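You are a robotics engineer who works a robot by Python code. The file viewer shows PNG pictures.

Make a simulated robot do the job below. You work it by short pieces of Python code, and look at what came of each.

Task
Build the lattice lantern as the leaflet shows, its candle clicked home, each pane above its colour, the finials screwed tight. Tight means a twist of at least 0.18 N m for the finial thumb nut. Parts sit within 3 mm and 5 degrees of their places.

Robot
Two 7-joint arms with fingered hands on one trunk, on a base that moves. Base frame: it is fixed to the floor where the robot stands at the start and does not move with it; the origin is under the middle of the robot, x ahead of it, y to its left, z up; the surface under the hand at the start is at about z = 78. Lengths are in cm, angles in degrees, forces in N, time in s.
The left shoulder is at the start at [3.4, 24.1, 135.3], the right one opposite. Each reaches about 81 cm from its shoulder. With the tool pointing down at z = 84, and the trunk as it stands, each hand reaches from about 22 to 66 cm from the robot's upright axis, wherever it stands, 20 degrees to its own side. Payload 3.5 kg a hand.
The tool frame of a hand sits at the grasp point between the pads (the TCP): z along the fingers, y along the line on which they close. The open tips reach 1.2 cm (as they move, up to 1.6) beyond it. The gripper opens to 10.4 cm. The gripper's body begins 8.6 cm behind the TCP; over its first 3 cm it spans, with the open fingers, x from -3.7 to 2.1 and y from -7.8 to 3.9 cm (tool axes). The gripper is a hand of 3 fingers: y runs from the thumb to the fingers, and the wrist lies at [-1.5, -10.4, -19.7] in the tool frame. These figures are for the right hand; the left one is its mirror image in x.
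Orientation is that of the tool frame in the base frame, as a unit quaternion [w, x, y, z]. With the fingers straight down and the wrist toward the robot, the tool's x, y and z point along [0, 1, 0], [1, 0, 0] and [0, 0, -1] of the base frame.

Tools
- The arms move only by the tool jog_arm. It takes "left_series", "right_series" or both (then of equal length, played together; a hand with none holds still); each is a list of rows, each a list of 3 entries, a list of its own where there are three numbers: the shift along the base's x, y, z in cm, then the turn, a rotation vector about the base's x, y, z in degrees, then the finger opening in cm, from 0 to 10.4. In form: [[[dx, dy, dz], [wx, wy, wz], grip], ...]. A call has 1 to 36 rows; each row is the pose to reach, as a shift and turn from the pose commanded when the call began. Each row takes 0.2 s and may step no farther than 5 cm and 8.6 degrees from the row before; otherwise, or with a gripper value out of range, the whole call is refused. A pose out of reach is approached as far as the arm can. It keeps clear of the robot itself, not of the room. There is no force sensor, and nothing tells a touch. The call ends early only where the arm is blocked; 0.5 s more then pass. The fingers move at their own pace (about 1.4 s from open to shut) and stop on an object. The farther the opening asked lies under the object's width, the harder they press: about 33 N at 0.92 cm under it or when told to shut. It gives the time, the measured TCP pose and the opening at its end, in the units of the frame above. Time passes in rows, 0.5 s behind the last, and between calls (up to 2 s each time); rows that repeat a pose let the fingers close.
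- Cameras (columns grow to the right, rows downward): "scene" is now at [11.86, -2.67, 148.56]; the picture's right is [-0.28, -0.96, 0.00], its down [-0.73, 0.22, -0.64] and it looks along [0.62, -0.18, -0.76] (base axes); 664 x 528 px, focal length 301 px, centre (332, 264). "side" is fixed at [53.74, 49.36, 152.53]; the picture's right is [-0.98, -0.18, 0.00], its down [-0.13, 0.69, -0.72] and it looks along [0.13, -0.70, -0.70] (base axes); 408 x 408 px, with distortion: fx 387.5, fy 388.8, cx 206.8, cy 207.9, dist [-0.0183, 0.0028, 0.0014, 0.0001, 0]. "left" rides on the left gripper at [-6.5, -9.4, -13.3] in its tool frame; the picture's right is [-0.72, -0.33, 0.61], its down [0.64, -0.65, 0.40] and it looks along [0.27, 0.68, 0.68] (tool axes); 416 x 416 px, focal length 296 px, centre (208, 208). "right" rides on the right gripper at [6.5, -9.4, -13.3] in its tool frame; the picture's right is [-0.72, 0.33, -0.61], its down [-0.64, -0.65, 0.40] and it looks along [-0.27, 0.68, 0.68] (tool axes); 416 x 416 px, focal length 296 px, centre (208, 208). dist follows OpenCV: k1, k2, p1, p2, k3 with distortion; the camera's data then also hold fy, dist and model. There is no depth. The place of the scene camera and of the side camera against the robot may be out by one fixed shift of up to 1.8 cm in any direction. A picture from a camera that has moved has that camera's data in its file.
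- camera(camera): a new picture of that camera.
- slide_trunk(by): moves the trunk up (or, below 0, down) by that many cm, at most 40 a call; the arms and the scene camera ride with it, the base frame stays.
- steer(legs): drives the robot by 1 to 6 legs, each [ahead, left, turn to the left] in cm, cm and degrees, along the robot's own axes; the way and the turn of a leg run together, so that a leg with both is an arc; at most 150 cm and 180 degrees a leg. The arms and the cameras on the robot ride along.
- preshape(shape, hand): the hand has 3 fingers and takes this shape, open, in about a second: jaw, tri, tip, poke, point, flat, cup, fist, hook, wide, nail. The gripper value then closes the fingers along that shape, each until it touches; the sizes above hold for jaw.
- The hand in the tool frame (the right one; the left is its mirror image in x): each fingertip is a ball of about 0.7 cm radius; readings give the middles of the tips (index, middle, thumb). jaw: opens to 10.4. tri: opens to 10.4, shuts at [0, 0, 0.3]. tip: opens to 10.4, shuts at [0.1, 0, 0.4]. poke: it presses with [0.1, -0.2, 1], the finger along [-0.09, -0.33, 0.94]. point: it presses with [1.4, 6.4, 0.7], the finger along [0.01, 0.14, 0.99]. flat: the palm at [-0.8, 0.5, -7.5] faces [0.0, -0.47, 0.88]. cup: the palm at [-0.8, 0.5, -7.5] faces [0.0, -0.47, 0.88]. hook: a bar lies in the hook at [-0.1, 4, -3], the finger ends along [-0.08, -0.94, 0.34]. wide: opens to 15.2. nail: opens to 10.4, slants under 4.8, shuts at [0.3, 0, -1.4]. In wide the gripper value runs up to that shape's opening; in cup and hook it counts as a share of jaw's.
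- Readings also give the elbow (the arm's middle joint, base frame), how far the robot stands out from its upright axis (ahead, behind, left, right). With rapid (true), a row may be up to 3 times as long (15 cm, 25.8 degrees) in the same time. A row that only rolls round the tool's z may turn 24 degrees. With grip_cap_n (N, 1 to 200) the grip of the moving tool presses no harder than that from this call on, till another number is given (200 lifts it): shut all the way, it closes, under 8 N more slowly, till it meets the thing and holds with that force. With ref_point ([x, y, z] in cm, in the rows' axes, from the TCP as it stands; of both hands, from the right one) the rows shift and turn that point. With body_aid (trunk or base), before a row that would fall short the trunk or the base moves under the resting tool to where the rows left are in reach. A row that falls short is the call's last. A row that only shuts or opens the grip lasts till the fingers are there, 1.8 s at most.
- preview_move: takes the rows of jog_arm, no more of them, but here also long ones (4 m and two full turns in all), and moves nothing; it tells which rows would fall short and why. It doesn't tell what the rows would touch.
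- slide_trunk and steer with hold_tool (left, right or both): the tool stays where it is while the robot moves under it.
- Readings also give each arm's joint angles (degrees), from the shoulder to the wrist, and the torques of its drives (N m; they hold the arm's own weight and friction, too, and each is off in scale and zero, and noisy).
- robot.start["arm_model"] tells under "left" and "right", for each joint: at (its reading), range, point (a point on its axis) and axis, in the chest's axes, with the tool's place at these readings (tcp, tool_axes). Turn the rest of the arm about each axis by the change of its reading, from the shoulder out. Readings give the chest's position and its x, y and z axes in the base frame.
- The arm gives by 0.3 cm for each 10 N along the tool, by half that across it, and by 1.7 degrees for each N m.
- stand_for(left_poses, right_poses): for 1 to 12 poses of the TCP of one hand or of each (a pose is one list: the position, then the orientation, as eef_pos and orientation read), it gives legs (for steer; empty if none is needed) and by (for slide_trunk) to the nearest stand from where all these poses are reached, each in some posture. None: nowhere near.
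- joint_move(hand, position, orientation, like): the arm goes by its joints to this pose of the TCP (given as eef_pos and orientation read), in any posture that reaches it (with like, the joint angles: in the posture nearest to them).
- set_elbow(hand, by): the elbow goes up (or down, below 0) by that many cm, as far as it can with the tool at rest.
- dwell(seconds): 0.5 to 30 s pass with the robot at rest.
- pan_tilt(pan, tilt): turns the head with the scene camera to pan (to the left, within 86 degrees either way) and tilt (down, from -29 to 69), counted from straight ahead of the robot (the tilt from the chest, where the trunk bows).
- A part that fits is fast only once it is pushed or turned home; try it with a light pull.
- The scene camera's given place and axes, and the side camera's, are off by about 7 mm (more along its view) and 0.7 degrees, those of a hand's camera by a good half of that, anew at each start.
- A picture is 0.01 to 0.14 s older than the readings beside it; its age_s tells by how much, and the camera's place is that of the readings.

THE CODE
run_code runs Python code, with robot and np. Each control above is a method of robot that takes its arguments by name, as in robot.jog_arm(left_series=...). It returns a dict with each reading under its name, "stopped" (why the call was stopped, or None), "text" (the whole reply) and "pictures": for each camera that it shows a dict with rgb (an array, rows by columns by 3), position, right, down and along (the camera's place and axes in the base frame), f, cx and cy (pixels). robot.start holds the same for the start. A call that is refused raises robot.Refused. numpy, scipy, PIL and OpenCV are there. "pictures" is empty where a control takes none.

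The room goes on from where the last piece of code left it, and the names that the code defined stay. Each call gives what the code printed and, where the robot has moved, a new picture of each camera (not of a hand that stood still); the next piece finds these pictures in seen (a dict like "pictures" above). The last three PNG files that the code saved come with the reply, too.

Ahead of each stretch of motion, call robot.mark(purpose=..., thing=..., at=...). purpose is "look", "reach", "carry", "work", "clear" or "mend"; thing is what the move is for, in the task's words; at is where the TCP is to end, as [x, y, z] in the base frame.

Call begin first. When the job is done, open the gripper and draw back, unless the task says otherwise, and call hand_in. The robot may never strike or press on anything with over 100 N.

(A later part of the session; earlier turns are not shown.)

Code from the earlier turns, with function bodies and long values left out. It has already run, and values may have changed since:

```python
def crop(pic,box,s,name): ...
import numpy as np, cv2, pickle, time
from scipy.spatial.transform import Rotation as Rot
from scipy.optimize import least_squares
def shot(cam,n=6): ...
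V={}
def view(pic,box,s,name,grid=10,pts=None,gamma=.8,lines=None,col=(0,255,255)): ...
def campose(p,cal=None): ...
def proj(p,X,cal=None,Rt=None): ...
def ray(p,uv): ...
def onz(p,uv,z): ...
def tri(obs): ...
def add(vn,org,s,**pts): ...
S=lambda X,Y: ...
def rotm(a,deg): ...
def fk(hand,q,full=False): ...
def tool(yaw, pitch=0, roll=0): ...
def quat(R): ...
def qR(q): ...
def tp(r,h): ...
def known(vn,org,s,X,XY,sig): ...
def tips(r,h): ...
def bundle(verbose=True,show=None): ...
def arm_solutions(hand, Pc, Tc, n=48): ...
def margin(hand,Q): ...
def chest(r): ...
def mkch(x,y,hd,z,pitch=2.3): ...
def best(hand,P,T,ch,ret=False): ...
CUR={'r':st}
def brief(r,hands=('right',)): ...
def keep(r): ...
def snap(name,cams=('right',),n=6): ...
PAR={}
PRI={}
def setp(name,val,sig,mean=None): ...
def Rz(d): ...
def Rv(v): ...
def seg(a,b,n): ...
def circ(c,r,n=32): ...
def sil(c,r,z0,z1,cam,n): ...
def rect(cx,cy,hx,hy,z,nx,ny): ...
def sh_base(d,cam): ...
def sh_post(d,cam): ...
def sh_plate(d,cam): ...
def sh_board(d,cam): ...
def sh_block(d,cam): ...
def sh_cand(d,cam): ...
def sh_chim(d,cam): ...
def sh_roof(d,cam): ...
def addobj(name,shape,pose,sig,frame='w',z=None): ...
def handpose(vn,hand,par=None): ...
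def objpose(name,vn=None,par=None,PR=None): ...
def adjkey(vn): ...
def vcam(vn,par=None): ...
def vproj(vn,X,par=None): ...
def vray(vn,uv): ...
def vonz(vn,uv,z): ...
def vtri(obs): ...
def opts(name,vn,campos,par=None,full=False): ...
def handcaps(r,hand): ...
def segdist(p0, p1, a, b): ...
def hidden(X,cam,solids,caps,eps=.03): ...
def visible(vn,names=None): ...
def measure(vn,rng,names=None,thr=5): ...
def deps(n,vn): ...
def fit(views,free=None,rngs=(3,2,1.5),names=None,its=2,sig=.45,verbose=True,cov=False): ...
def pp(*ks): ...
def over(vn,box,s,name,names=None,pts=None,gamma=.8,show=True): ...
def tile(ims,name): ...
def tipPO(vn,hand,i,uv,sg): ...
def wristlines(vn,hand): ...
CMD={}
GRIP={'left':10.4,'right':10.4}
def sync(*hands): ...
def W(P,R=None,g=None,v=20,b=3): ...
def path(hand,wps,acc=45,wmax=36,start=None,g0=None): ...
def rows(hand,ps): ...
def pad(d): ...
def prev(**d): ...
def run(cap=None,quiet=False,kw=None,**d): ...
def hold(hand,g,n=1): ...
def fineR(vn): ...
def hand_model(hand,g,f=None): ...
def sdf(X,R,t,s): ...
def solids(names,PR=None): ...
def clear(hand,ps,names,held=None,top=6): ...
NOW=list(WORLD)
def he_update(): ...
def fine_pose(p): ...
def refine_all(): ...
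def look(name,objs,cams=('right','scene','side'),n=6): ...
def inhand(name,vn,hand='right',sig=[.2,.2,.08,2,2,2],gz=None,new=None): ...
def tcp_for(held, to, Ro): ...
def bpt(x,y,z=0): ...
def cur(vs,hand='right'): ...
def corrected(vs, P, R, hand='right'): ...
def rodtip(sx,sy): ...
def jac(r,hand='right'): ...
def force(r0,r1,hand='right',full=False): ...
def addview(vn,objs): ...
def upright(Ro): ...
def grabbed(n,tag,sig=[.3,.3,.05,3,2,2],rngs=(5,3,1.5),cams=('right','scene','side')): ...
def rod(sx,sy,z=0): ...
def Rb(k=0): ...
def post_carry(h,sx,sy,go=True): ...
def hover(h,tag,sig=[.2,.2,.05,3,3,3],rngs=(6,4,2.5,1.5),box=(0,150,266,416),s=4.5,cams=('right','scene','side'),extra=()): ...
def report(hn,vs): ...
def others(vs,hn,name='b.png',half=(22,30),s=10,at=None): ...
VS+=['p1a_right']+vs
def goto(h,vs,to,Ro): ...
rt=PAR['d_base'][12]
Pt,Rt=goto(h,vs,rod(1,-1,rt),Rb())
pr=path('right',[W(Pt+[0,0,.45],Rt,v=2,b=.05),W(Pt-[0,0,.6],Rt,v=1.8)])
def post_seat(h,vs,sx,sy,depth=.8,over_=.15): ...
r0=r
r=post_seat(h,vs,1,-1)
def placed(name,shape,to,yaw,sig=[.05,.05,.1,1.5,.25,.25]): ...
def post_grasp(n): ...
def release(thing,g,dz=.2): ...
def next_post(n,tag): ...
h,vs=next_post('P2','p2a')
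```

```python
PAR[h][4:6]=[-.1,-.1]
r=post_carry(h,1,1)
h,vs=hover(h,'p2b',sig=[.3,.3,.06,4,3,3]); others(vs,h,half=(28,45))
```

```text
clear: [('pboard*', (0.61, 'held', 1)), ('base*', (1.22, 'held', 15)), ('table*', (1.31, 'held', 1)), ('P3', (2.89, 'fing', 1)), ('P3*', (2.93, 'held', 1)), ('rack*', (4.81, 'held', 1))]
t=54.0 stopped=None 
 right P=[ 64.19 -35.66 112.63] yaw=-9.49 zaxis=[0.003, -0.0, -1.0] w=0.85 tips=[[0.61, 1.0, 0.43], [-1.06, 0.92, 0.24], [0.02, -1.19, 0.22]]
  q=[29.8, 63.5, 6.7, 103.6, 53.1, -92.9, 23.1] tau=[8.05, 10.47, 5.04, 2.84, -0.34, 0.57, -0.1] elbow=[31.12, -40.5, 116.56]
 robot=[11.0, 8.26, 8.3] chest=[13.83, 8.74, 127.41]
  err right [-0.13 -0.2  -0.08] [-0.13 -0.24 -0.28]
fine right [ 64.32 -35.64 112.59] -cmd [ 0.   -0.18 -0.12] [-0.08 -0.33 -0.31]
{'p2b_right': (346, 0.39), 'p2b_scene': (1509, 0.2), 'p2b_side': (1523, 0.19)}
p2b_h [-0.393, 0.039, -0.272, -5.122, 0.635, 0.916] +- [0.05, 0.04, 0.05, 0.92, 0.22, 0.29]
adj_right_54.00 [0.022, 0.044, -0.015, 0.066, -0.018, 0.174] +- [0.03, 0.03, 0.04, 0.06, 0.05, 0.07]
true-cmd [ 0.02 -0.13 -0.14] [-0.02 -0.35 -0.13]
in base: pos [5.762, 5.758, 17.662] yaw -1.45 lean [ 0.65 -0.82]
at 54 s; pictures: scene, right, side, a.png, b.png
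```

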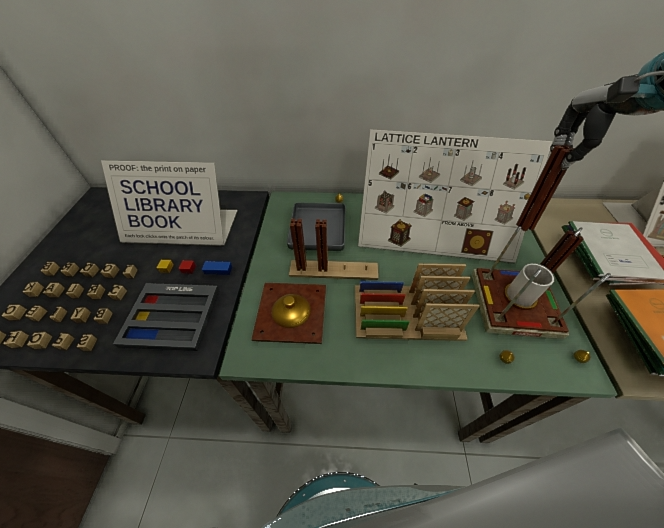

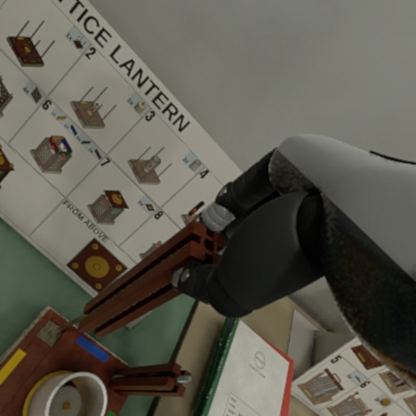

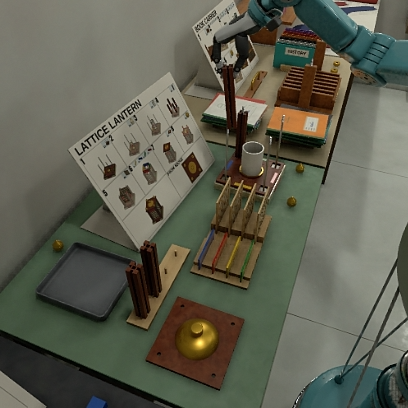

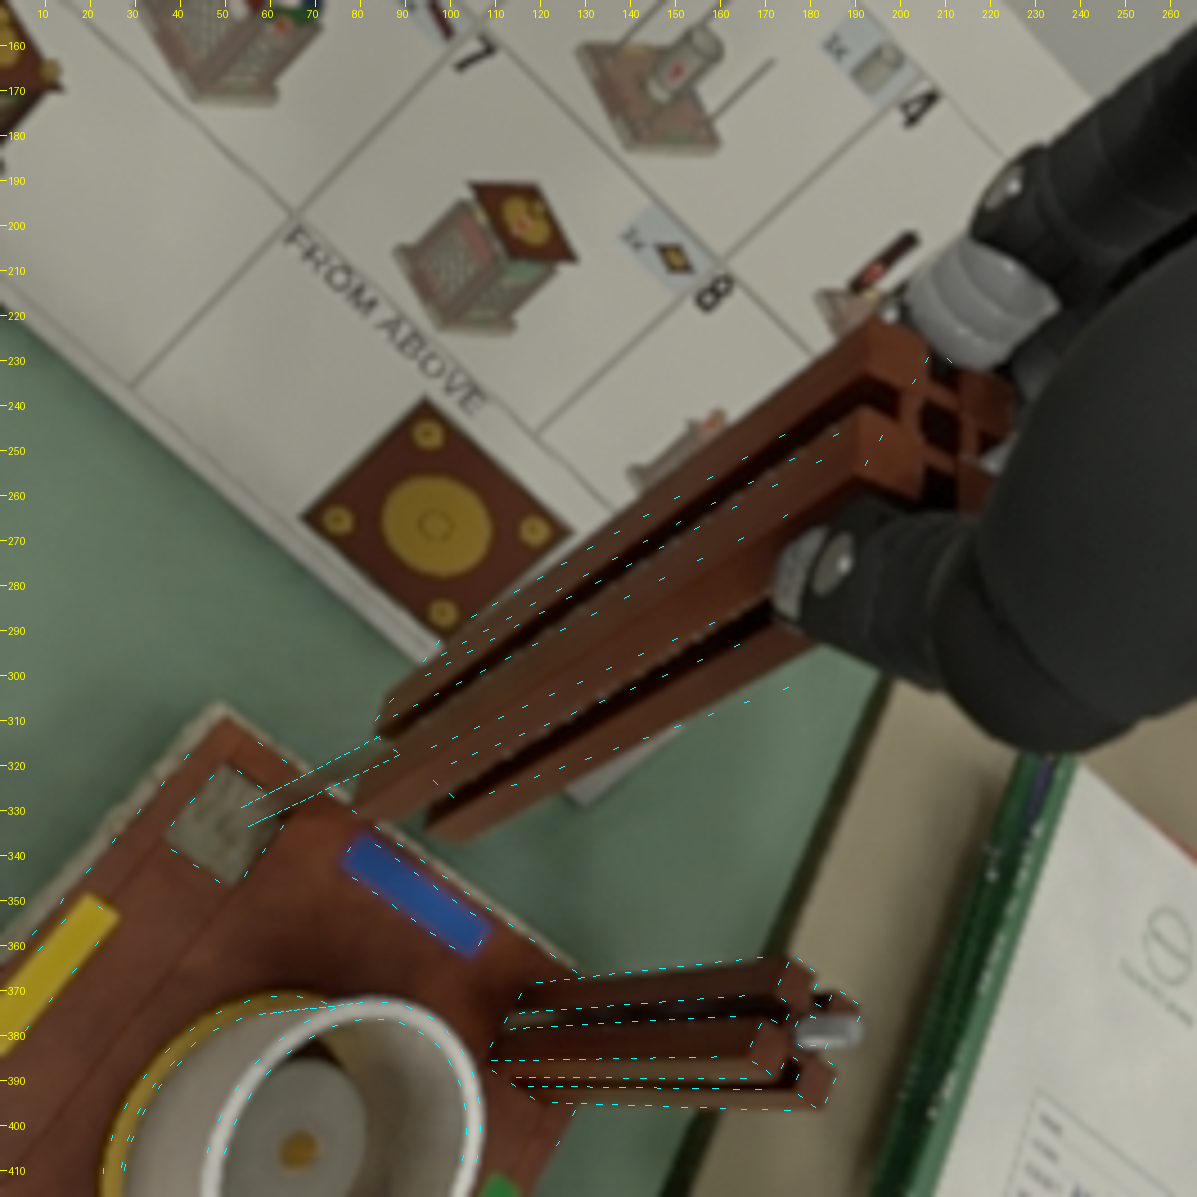

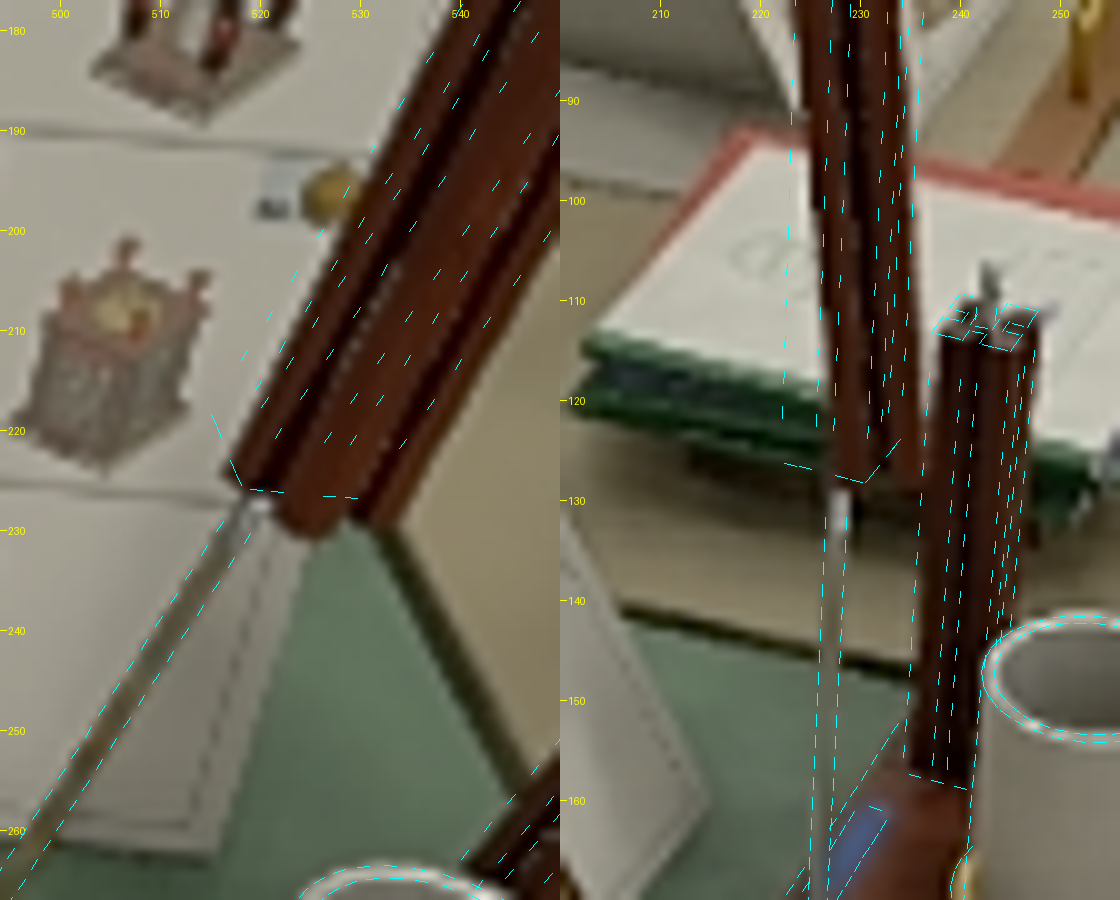

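```python
def seedfit(h,vs,pts,org,s,sig,rngs=(4,2.5,1.5)):
    setp(h,PAR[h],sig); vn=vs[0]
    def f(x):
        PAR[h]=x; R,t=objpose(h,vn)
        return np.r_[(vproj(vn,np.array([p for p,_ in pts])@R.T+t)-(np.array([u for _,u in pts])/s+org)).ravel(),(x-PRI[h][0])/PRI[h][1]]
    s_=least_squares(f,PAR[h].copy()); PAR[h]=s_.x; print(s_.x,s_.fun[:-6])
    fit(vs,free=lambda k:k.startswith('adj') or k==h,rngs=rngs); pp(h,adjkey(vn)); report(h,vs)
w,H=1.17,15.94
seedfit(h,vs,[([w,w,H],(878,315)),([-w,w,H],(843,463)),([-w,w,0],(353,808)),([-w,-w,0],(465,842)),([w,w,0],(385,695))],(0,150),4.5,[1,1,.3,15,10,10])
over(vs[0],(0,150,266,416),4.5,'a.png'); others(vs,h,half=(28,45)); view(V[vs[0]],(160,190,260,310),10,'c.png',gamma=.55)
```

```text
[-0.1   0.42 -0.54 12.44 -0.12  6.49] [-1.25 -0.81  1.15  0.7  -1.22  0.19 -0.35  0.9   1.8  -1.13]
{'p2b_right': (387, 0.33), 'p2b_scene': (1517, 0.19), 'p2b_side': (1530, 0.18)}
p2b_h [-0.129, 0.418, -0.469, 15.425, 0.507, 6.637] +- [0.04, 0.02, 0.06, 0.74, 0.18, 0.18]
adj_right_54.00 [0.015, 0.044, -0.035, 0.058, -0.034, 0.185] +- [0.03, 0.03, 0.04, 0.06, 0.05, 0.07]
true-cmd [ 0.01 -0.13 -0.16] [-0.02 -0.37 -0.12]
in base: pos [4.695, 5.597, 17.529] yaw 19.14 lean [6.16 1.53]
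at 54 s; pictures: a.png, b.png, c.png
```

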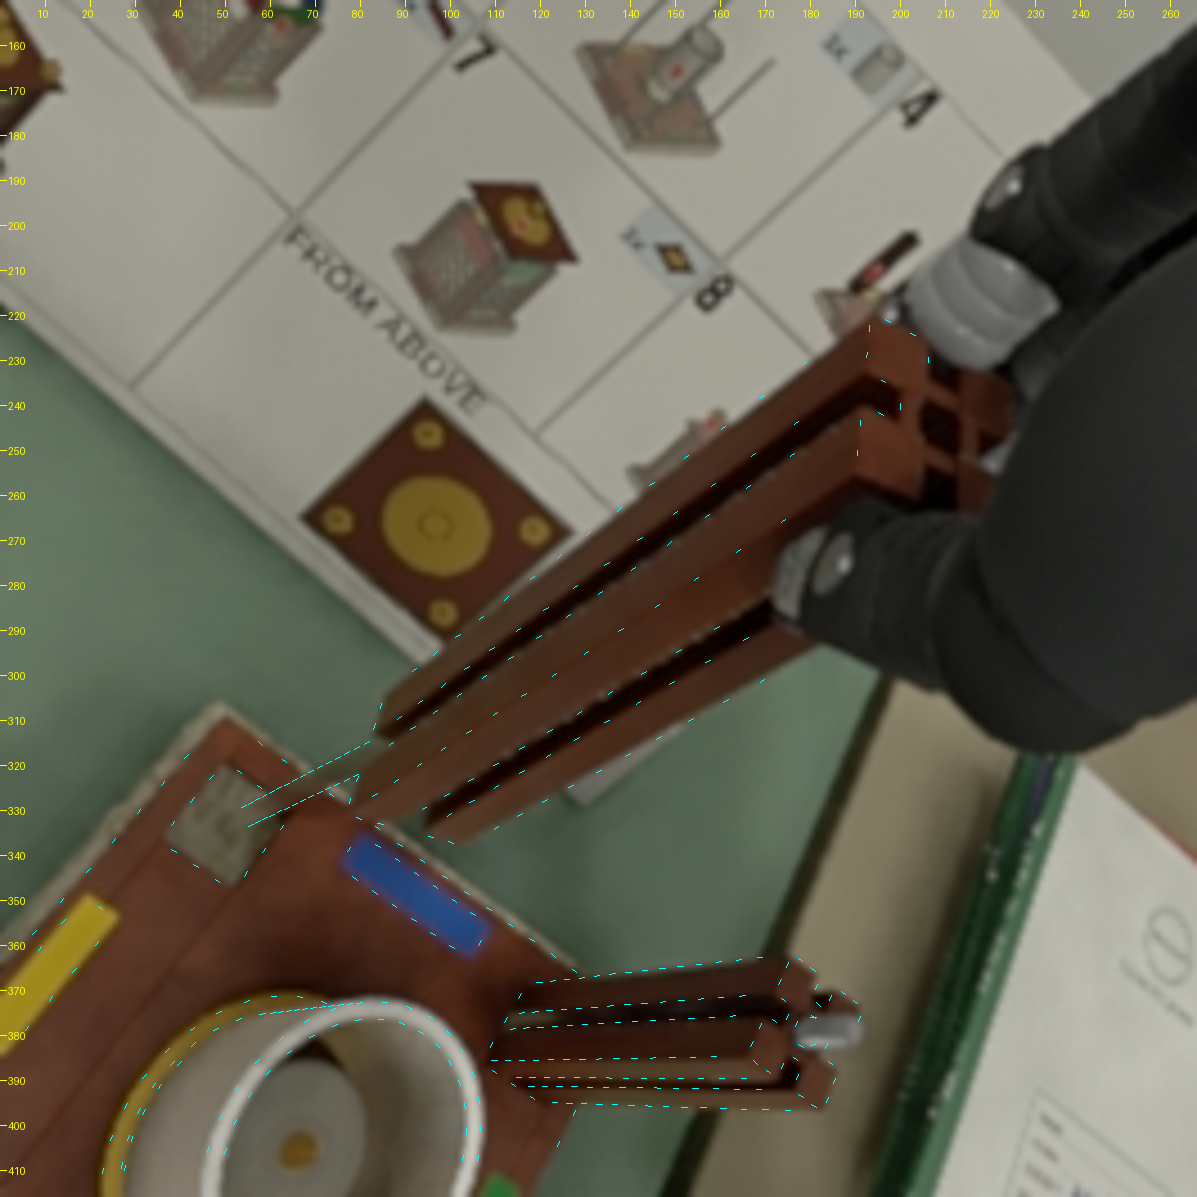

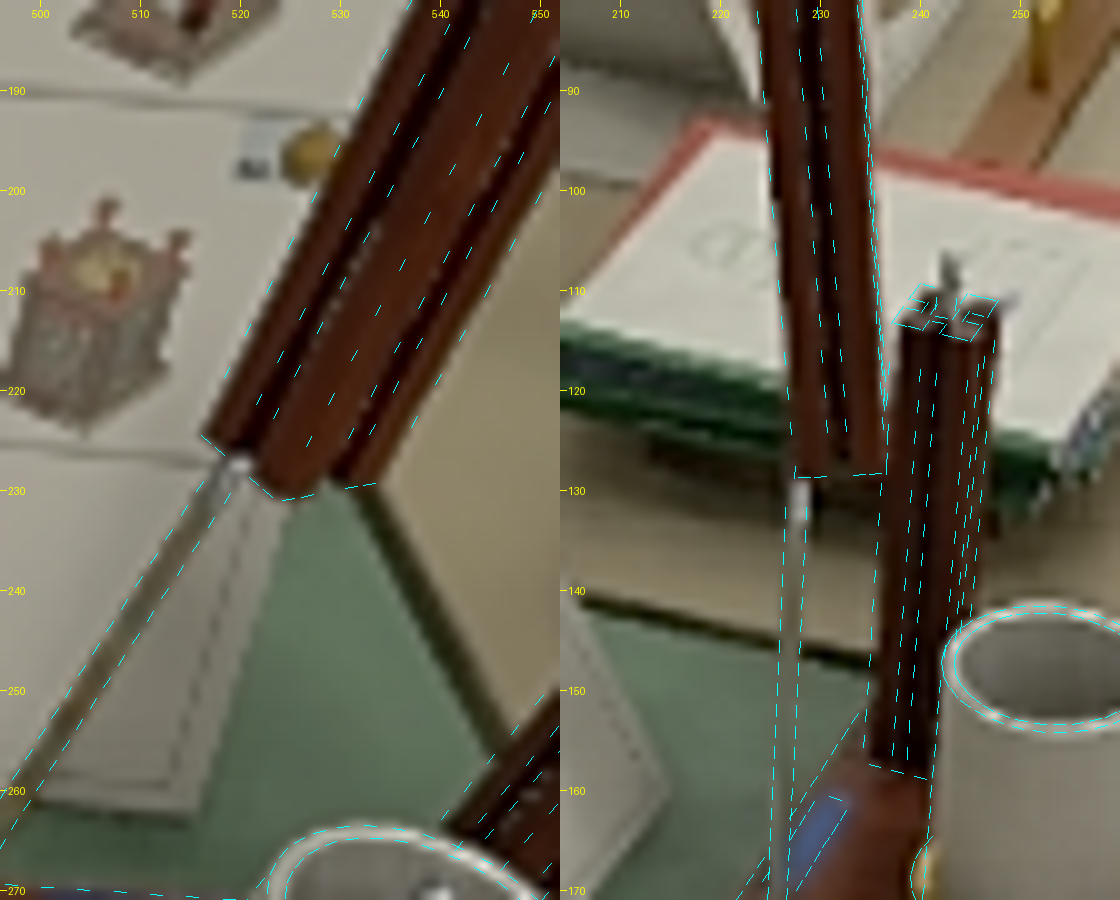

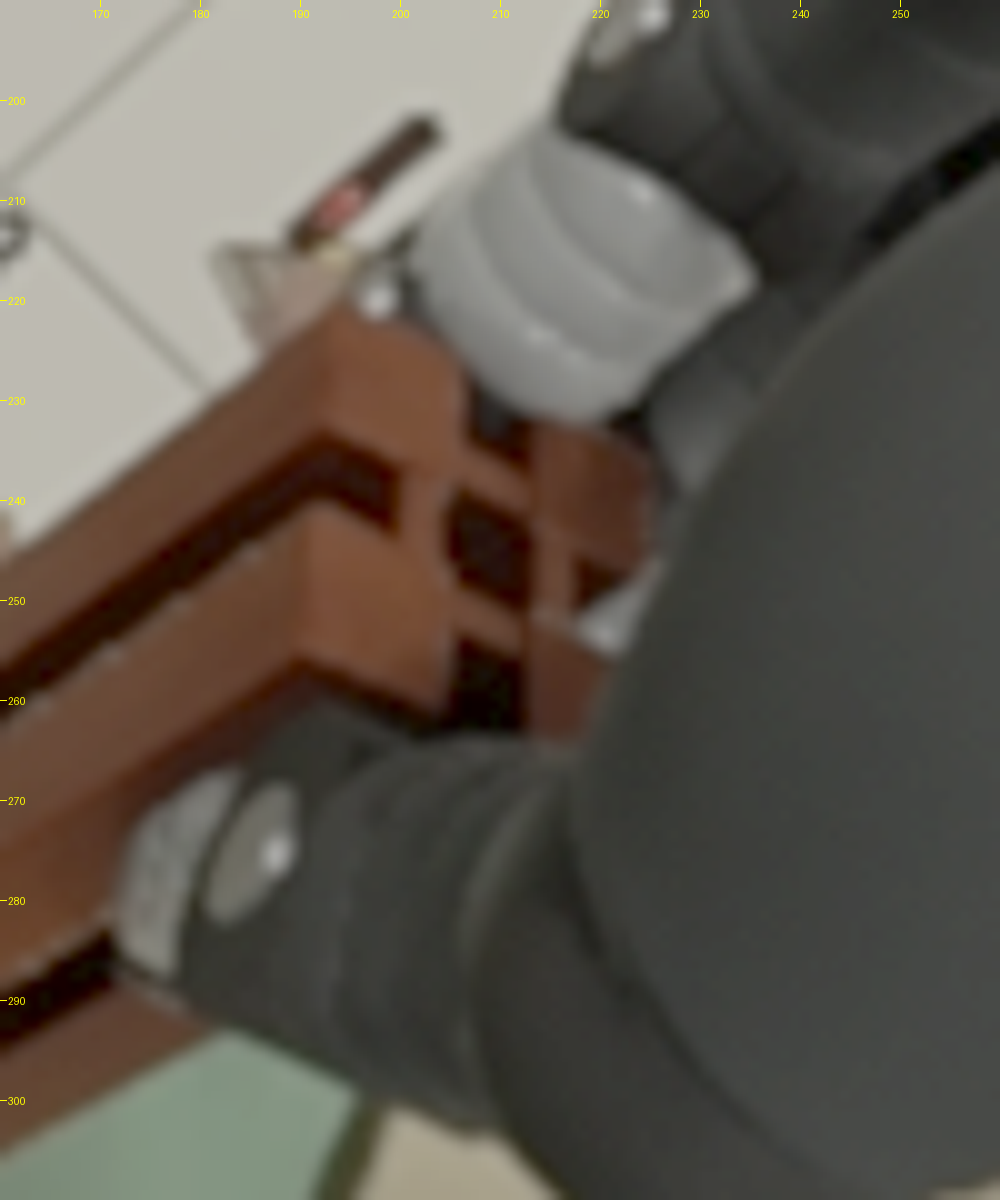

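```python
fit(['p1b_right','p1c_right','p1d_right','p1d_scene','p1d_side']+vs,free=lambda k:k.startswith('adj') or k in(h,'chimB','Q_BR'),rngs=(3,2,1.5)); pp(h,'chimB','Q_BR',adjkey(vs[0])); print(PAR['chimB'][:3]-bpt(0,0)); report(h,vs)
rt=PAR['d_base'][12]
Pt,Rt=goto(h,vs,rod(1,1,rt+.6),Rb())
pr=path('right',[W((Pt+CMD['right'][0])/2+[0,0,.5],Rot.from_matrix([Rt,CMD['right'][1]]).mean().as_matrix(),v=3,b=.5),W(Pt,Rt,v=3)],wmax=25)
clear('right',pr,NOW,held=h,top=3)
robot.mark(purpose='mend',thing='post, shifted in the fingers',at=Pt.round(1).tolist())
r=run(right=pr)
h,vs=hover(h,'p2c',sig=[.2,.2,.06,4,3,3]); others(vs,h,half=(28,45))
```

```text
{'p1b_right': (214, 0.17), 'p1c_right': (215, 0.19), 'p1d_right': (210, 0.17), 'p1d_scene': (1508, 0.15), 'p1d_side': (1513, 0.16), 'p2b_right': (388, 0.25), 'p2b_scene': (1522, 0.18), 'p2b_side': (1533, 0.17)}
p2b_h [-0.069, 0.392, -0.537, 15.614, 0.592, 6.737] +- [0.04, 0.03, 0.06, 0.73, 0.18, 0.18]
chimB [57.051, -39.584, 81.16, 0.0, 0.0, 0.0] +- [0.01, 0.01, 0.03, 0.0, 0.0, 0.0]
Q_BR [61.224, -46.538, 80.358, -12.258, 0.085, -0.19] +- [0.03, 0.04, 0.06, 0.65, 0.17, 0.13]
adj_right_54.00 [-0.041, 0.042, -0.007, 0.045, -0.065, 0.032] +- [0.03, 0.03, 0.04, 0.06, 0.05, 0.08]
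[ 0.1  -0.    0.05]
true-cmd [-0.04 -0.13 -0.13] [-0.04 -0.4  -0.28]
in base: pos [4.684, 5.57, 17.491] yaw 19.18 lean [6.25 1.49]
clear: [('base*', (0.52, 'held', 1)), ('Q_BR*', (9.42, 'held', 1)), ('chimB*', (9.8, 'held', 1))]
t=55.5 stopped=None 
 right P=[ 63.71 -35.57 112.87] yaw=-28.21 zaxis=[0.111, -0.034, -0.993] w=0.84 tips=[[0.61, 1.0, 0.43], [-1.15, 0.81, 0.22], [0.02, -1.19, 0.22]]
  q=[25.4, 62.7, 7.1, 113.5, 39.4, -97.0, 44.9] tau=[7.11, 10.22, 4.92, 2.42, -0.66, 0.62, -0.13] elbow=[30.45, -40.46, 115.51]
 robot=[11.0, 8.26, 8.3] chest=[13.81, 8.73, 127.44]
  err right [-0.04 -0.11 -0.12] [-0.03 -0.3   0.22]
fine right [ 63.62 -35.62 112.91] -cmd [-0.12 -0.16 -0.08] [ 0.07 -0.33  0.1 ]
{'p2c_right': (379, 0.26), 'p2c_scene': (1514, 0.17), 'p2c_side': (1532, 0.17)}
p2c_h [-0.062, 0.386, -0.541, 14.565, 0.461, 6.745] +- [0.04, 0.02, 0.04, 0.63, 0.16, 0.16]
adj_right_55.50 [0.087, 0.032, -0.022, 0.004, -0.08, 0.042] +- [0.02, 0.03, 0.04, 0.06, 0.05, 0.07]
true-cmd [-0.03 -0.13 -0.1 ] [ 0.08 -0.41  0.14]
in base: pos [5.796, 5.846, 17.713] yaw -0.63 lean [ 0.01 -0.21]
at 55 s; pictures: scene, right, side, a.png, b.png
```

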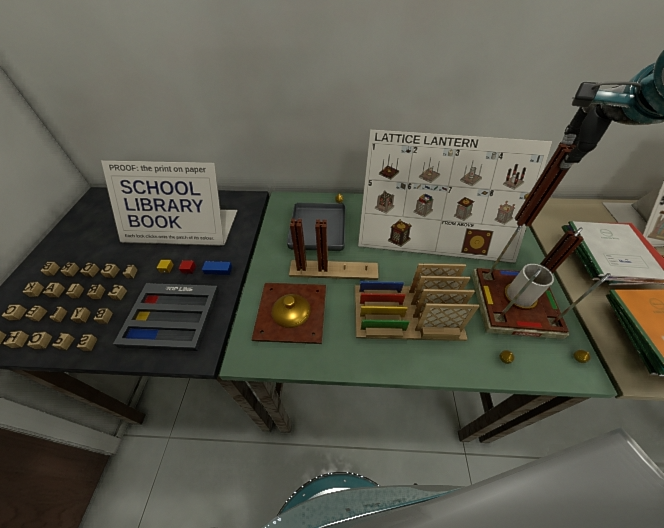

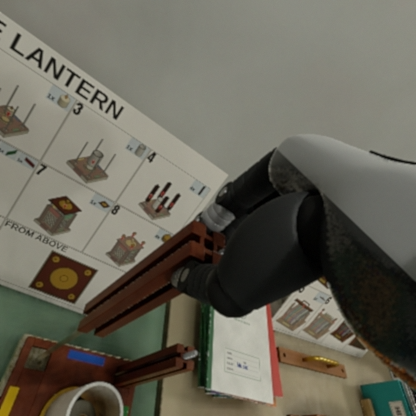

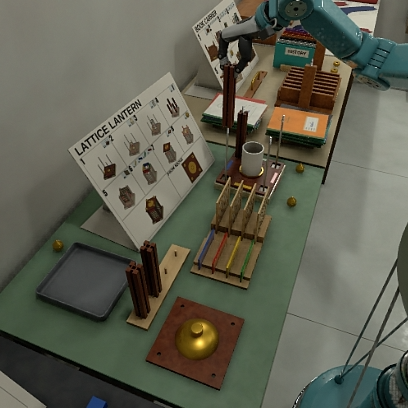

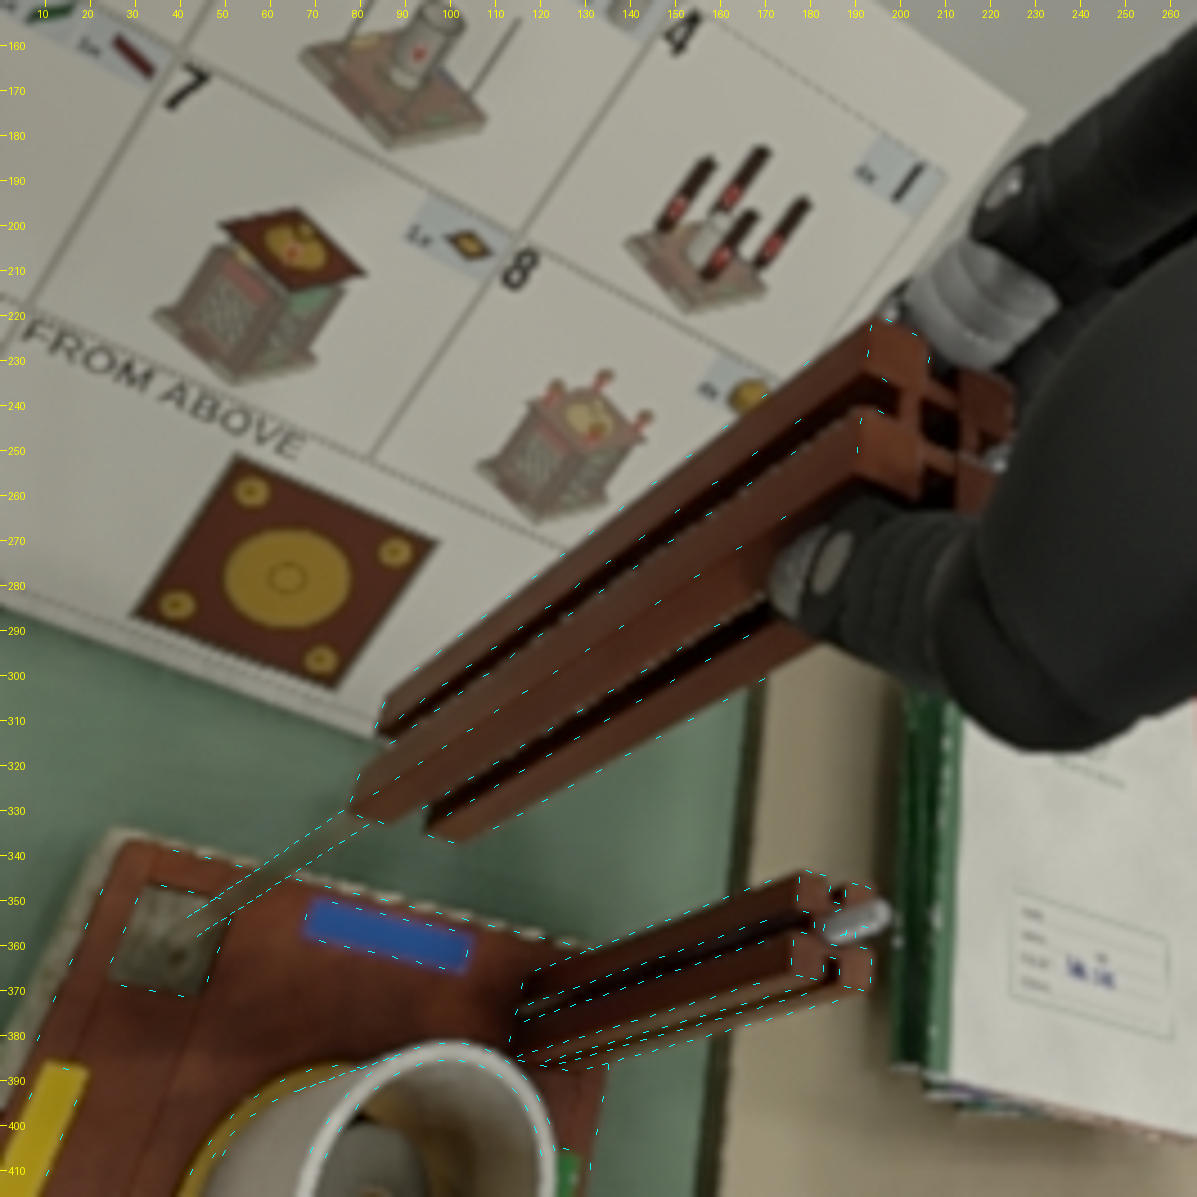

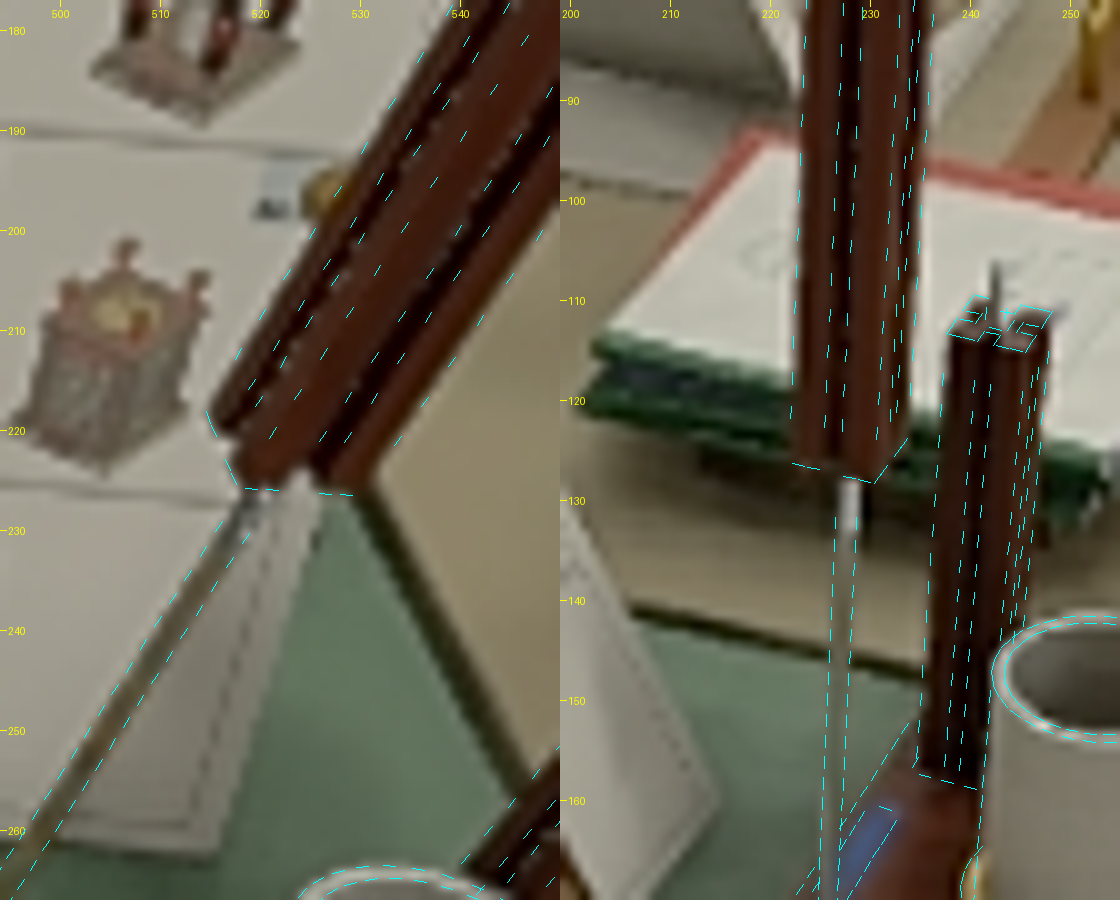

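```python
def inbase(hn,vs):
    Ro,to=objpose(hn,vs[0]); B,tb=objpose('base'); return B.T@(to-tb),B.T@Ro
def post_insert(h,vs,sx,sy,tag):
    rt=PAR['d_base'][12]; a=PAR['d_base'][0]
    Pt,Rt=goto(h,vs,rod(sx,sy,rt),Rb())
    robot.mark(purpose='carry',thing='post',at=(Pt-[0,0,rt+.7]).round(1).tolist())
    pr=path('right',[W(Pt+[0,0,.4],Rt,v=2,b=.05),W(Pt-[0,0,.7],Rt,v=2)])
    r0=CUR['r']; r=run(right=pr); z0=PAR[h][2]
    h,vs=hover(h,tag+'e',sig=[.2,.2,.15,3,3,3],rngs=(4,2,1.5)); p,Rl=inbase(h,vs)
    if p[2]>rt-.4 or np.hypot(p[0]-sx*a,p[1]-sy*a)>.15 or abs(PAR[h][2]-z0)>.2: print('NOT ENGAGED'); return h,vs,False
    r0=r; r=post_seat(h,vs,sx,sy,depth=.72,over_=.15); print(force(r0,r)[0])
    h,vs=hover(h,tag+'f',sig=[.2,.2,.15,3,3,3],rngs=(4,2,1.5),box=(0,100,316,416),s=4); others(vs,h,half=(28,45))
    return h,vs,True
h,vs,ok=post_insert(h,vs,1,1,'p2')
```

```text
t=56.6 stopped=None 
 right P=[ 63.81 -35.57 111.64] yaw=-27.85 zaxis=[0.11, -0.032, -0.993] w=0.85 tips=[[0.61, 1.0, 0.43], [-1.15, 0.81, 0.22], [0.02, -1.19, 0.22]]
  q=[22.4, 61.9, 8.1, 113.9, 38.4, -95.1, 44.8] tau=[6.95, 10.12, 5.45, 3.13, -0.61, 0.7, -0.1] elbow=[29.76, -40.24, 114.77]
 robot=[11.0, 8.26, 8.3] chest=[13.82, 8.73, 127.43]
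  err right [ 0.07 -0.1  -0.03] [ 0.26 -0.27 -0.05]
fine right [ 63.62 -35.57 111.66] -cmd [-0.12 -0.11 -0.01] [ 0.1  -0.38 -0.05]
{'p2e_right': (379, 0.26), 'p2e_scene': (1510, 0.18), 'p2e_side': (1531, 0.17)}
p2e_h [-0.058, 0.383, -0.548, 14.539, 0.026, 6.865] +- [0.05, 0.03, 0.06, 0.61, 0.17, 0.19]
adj_right_56.60 [0.109, 0.07, -0.066, 0.1, -0.067, 0.043] +- [0.02, 0.03, 0.04, 0.06, 0.05, 0.07]
true-cmd [-0.01 -0.04 -0.07] [ 0.2  -0.44 -0.01]
in base: pos [5.769, 5.809, 16.415] yaw -0.21 lean [0.12 0.3 ]
clear: [('base', (-0.31, 'thumb', 12)), ('chimB', (5.44, 'thumb', 12)), ('Q_BR', (7.35, 'fing', 12))]
t=59.5 stopped=None 
 right P=[ 63.62 -35.45  94.46] yaw=-27.86 zaxis=[0.114, -0.031, -0.993] w=0.84 tips=[[0.61, 1.0, 0.43], [-1.15, 0.81, 0.22], [0.14, -1.12, 0.24]]
  q=[2.8, 48.9, 6.9, 107.2, 21.1, -72.2, 46.0] tau=[4.72, 8.49, 3.84, 3.19, 0.03, 0.34, -0.21] elbow=[24.57, -37.31, 107.72]
 robot=[11.0, 8.26, 8.3] chest=[13.78, 8.74, 127.44]
  err right [-0.1   0.11  0.08] [ 0.01 -0.34 -0.25]
[-1.66  2.02 -2.83]
fine right [ 63.71 -35.57  94.51] -cmd [-0.   -0.01  0.13] [-0.23 -0.31 -0.24]
{'p2f_right': (314, 0.22), 'p2f_scene': (1383, 0.18), 'p2f_side': (1390, 0.16)}
p2f_h [-0.095, 0.402, -0.518, 13.247, 0.37, 7.118] +- [0.06, 0.03, 0.09, 0.73, 0.44, 0.55]
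adj_right_59.50 [-0.044, 0.051, -0.046, 0.011, -0.048, 0.07] +- [0.01, 0.02, 0.02, 0.07, 0.06, 0.07]
true-cmd [-0.05  0.04  0.08] [-0.22 -0.36 -0.17]
in base: pos [5.652, 5.9, -0.692] yaw -1.43 lean [ 0.23 -0.07]
at 59 s; pictures: scene, right, side, a.png, b.png
```

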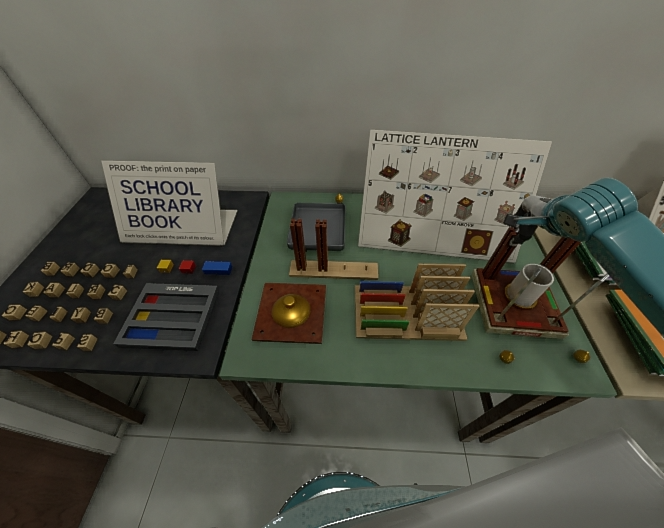

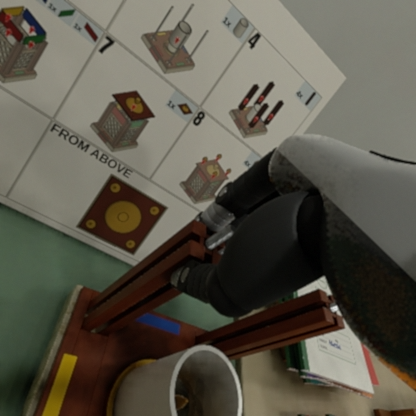

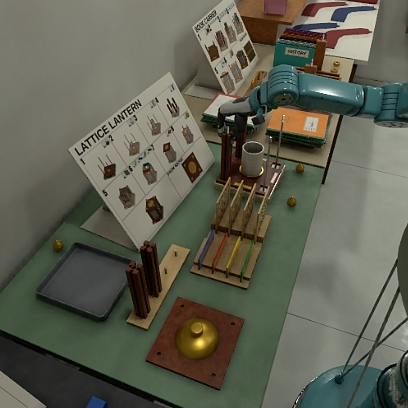

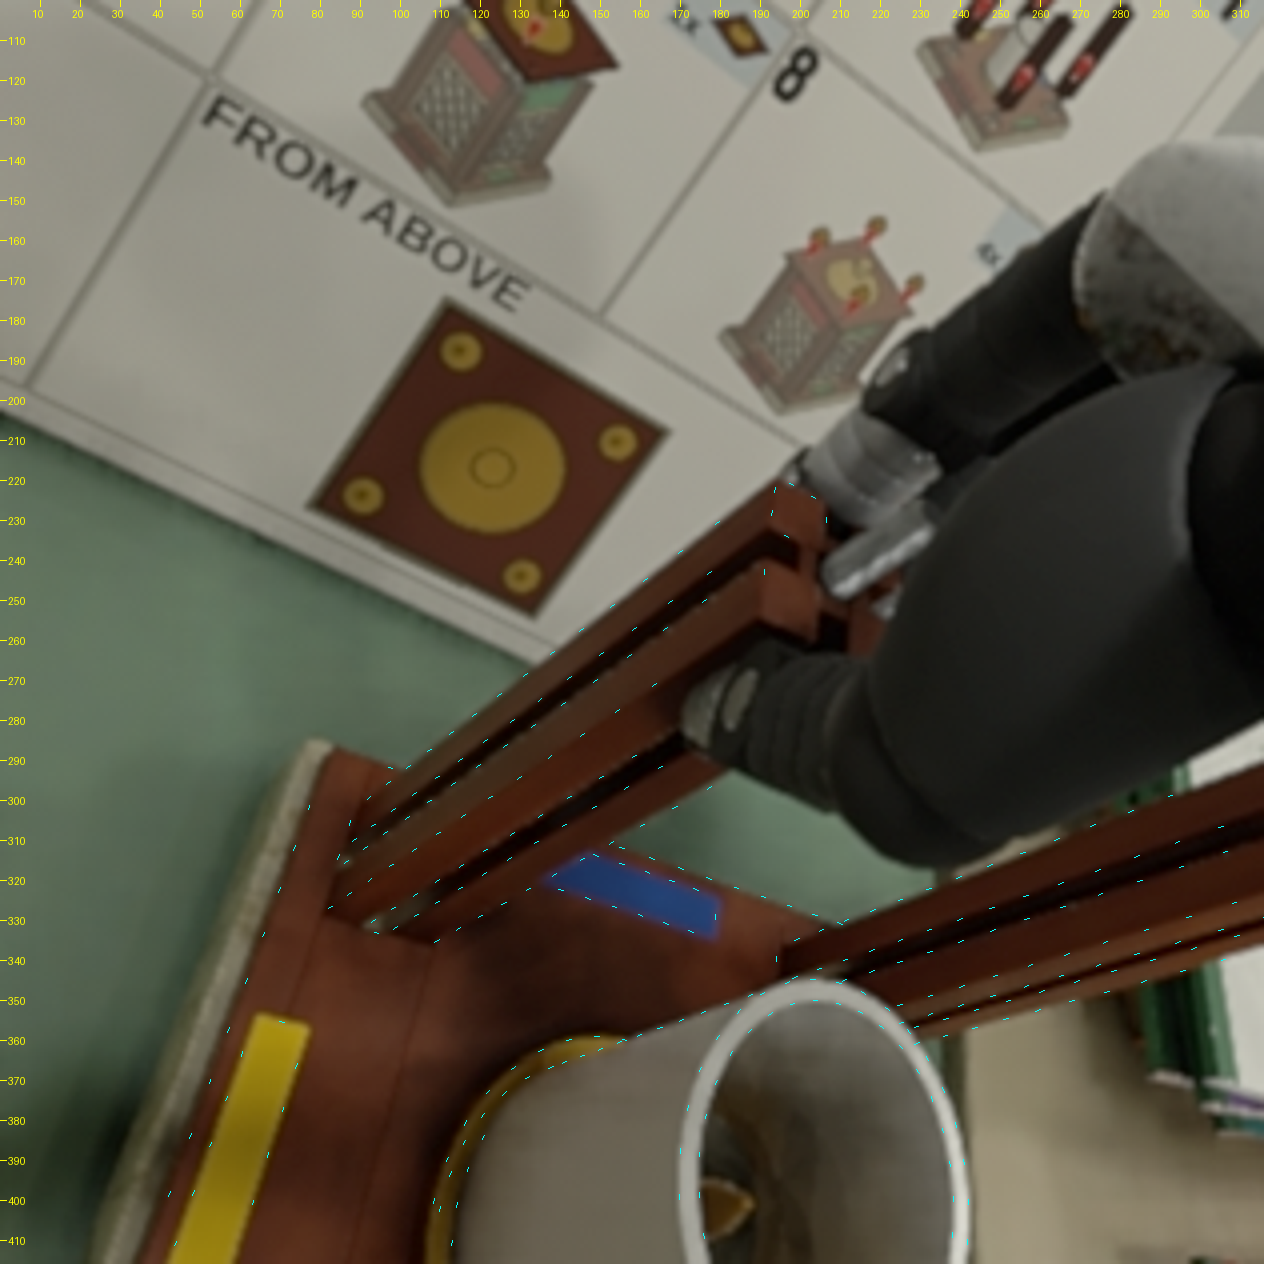

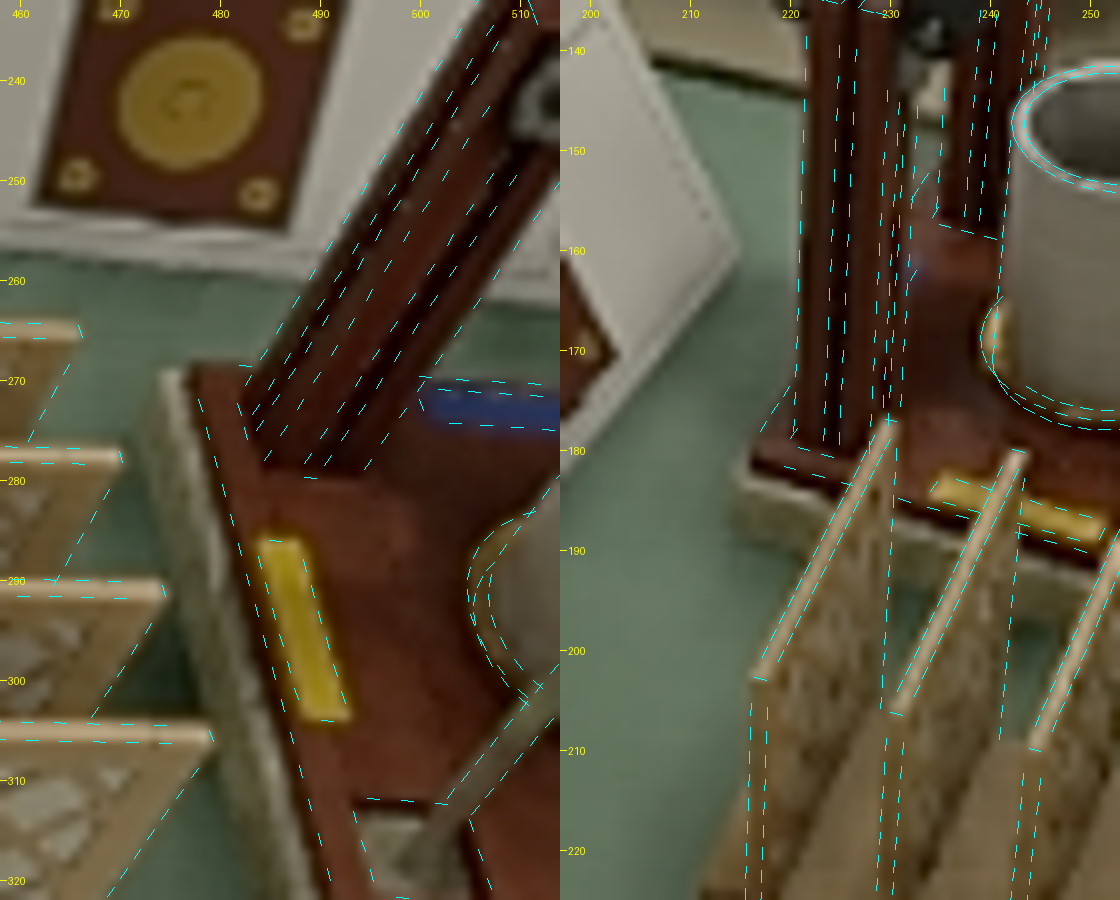

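```python
placed('Q_BL','post',rod(1,1,-.72),PAR['base'][3]-1)
def next_post(n,tag,g=4.4):
    release('post',g); R,t=objpose(n); Rg=tool(PAR['pboard'][3]); Pg=t+[0,0,PAR['d_post'][4]-2.15]+Rg@np.array([.33,.3,0]); P0,R0=CMD['right']
    p2=path('right',[W([P0[0],P0[1],104],g=g,b=3.5,v=18),W([Pg[0],Pg[1],104],Rg,g=4.4,b=6,v=24),W(Pg+[0,.12,2],Rg,g=4.4,v=16,b=1)])
    clear('right',p2,NOW)
    robot.mark(purpose='reach',thing='post',at=Pg.round(1).tolist())
    r=run(right=p2)
    vs=look(tag+'0',NOW); fit(vs,free=lambda k:k.startswith('adj'),rngs=(4,2.5,1.5)); print('true-cmd',cur(vs)[0]-CMD['right'][0]); VS.append(vs[0])
    Pc,Rc_=corrected(vs,Pg,Rg)
    r=run(right=path('right',[W(Pc,Rg,g=4.4,v=5)])+[(Pc,Rg,0)],cap=20)
    h,vs=grabbed(n,tag); over(vs[0],(0,100,316,416),3,'a.png'); return h,vs
h,vs=next_post('P3','p3a',g=5)
```

```text
clear: [('P3', (0.64, 'thumb', 15)), ('Q_BL', (1.18, 'fing', 1)), ('base', (1.98, 'thumb', 1)), ('P4', (3.2, 'fing', 15)), ('chimB', (5.39, 'thumb', 1)), ('Q_BR', (7.48, 'fing', 1))]
t=64.6 stopped=None 
 right P=[73.79  4.86 94.84] yaw=-10.87 zaxis=[0.009, 0.002, -1.0] w=4.43 tips=[[0.6, 2.91, 0.43], [-1.1, 2.93, 0.45], [-0.05, -2.98, 0.31]]
  q=[54.4, 8.8, -45.4, 73.1, 7.8, -84.8, 56.7] tau=[13.68, -0.08, 3.34, 4.94, -0.63, 0.45, -0.08] elbow=[43.81, -14.18, 109.4]
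 robot=[11.0, 8.26, 8.3] chest=[13.89, 8.8, 127.39]
  err right [-0.27 -0.02  0.11] [ 0.12 -0.5  -0.25]
fine right [73.82  4.91 94.79] -cmd [-0.24  0.03  0.05] [ 0.02 -0.45 -0.24]
{'p3a0_right': (289, 0.2), 'p3a0_scene': (792, 0.2), 'p3a0_side': (893, 0.17)}
true-cmd [-0.26  0.04  0.1 ]
t=67.6 stopped=None 
 right P=[74.21  4.8  92.65] yaw=-10.87 zaxis=[0.009, 0.002, -1.0] w=1.79 tips=[[0.62, 1.53, 0.42], [-1.09, 1.41, 0.42], [0.01, -1.8, 0.27]]
  q=[53.4, 8.4, -45.7, 69.5, 6.9, -80.7, 57.0] tau=[13.74, -0.71, 3.43, 4.83, -0.61, 0.46, -0.14] elbow=[43.23, -13.84, 109.1]
 robot=[11.0, 8.26, 8.3] chest=[13.9, 8.79, 127.39]
  err right [-0.11  0.08  0.02] [ 0.12 -0.5  -0.25]
fine right [74.27  4.67 92.54] -cmd [-0.06 -0.05 -0.1 ] [ 0.01 -0.43 -0.21]
{'p3a_right': (261, 0.24), 'p3a_scene': (766, 0.23), 'p3a_side': (853, 0.18)}
P3h [-0.177, -0.294, -0.299, -0.562, 0.143, 1.63] +- [0.05, 0.03, 0.04, 0.83, 0.21, 0.27]
adj_right_67.60 [-0.022, -0.003, 0.056, 0.053, 0.019, 0.016] +- [0.02, 0.01, 0.03, 0.05, 0.06, 0.07]
true-cmd [-0.08 -0.05 -0.04]
at 68 s; pictures: scene, right, side, a.png
```

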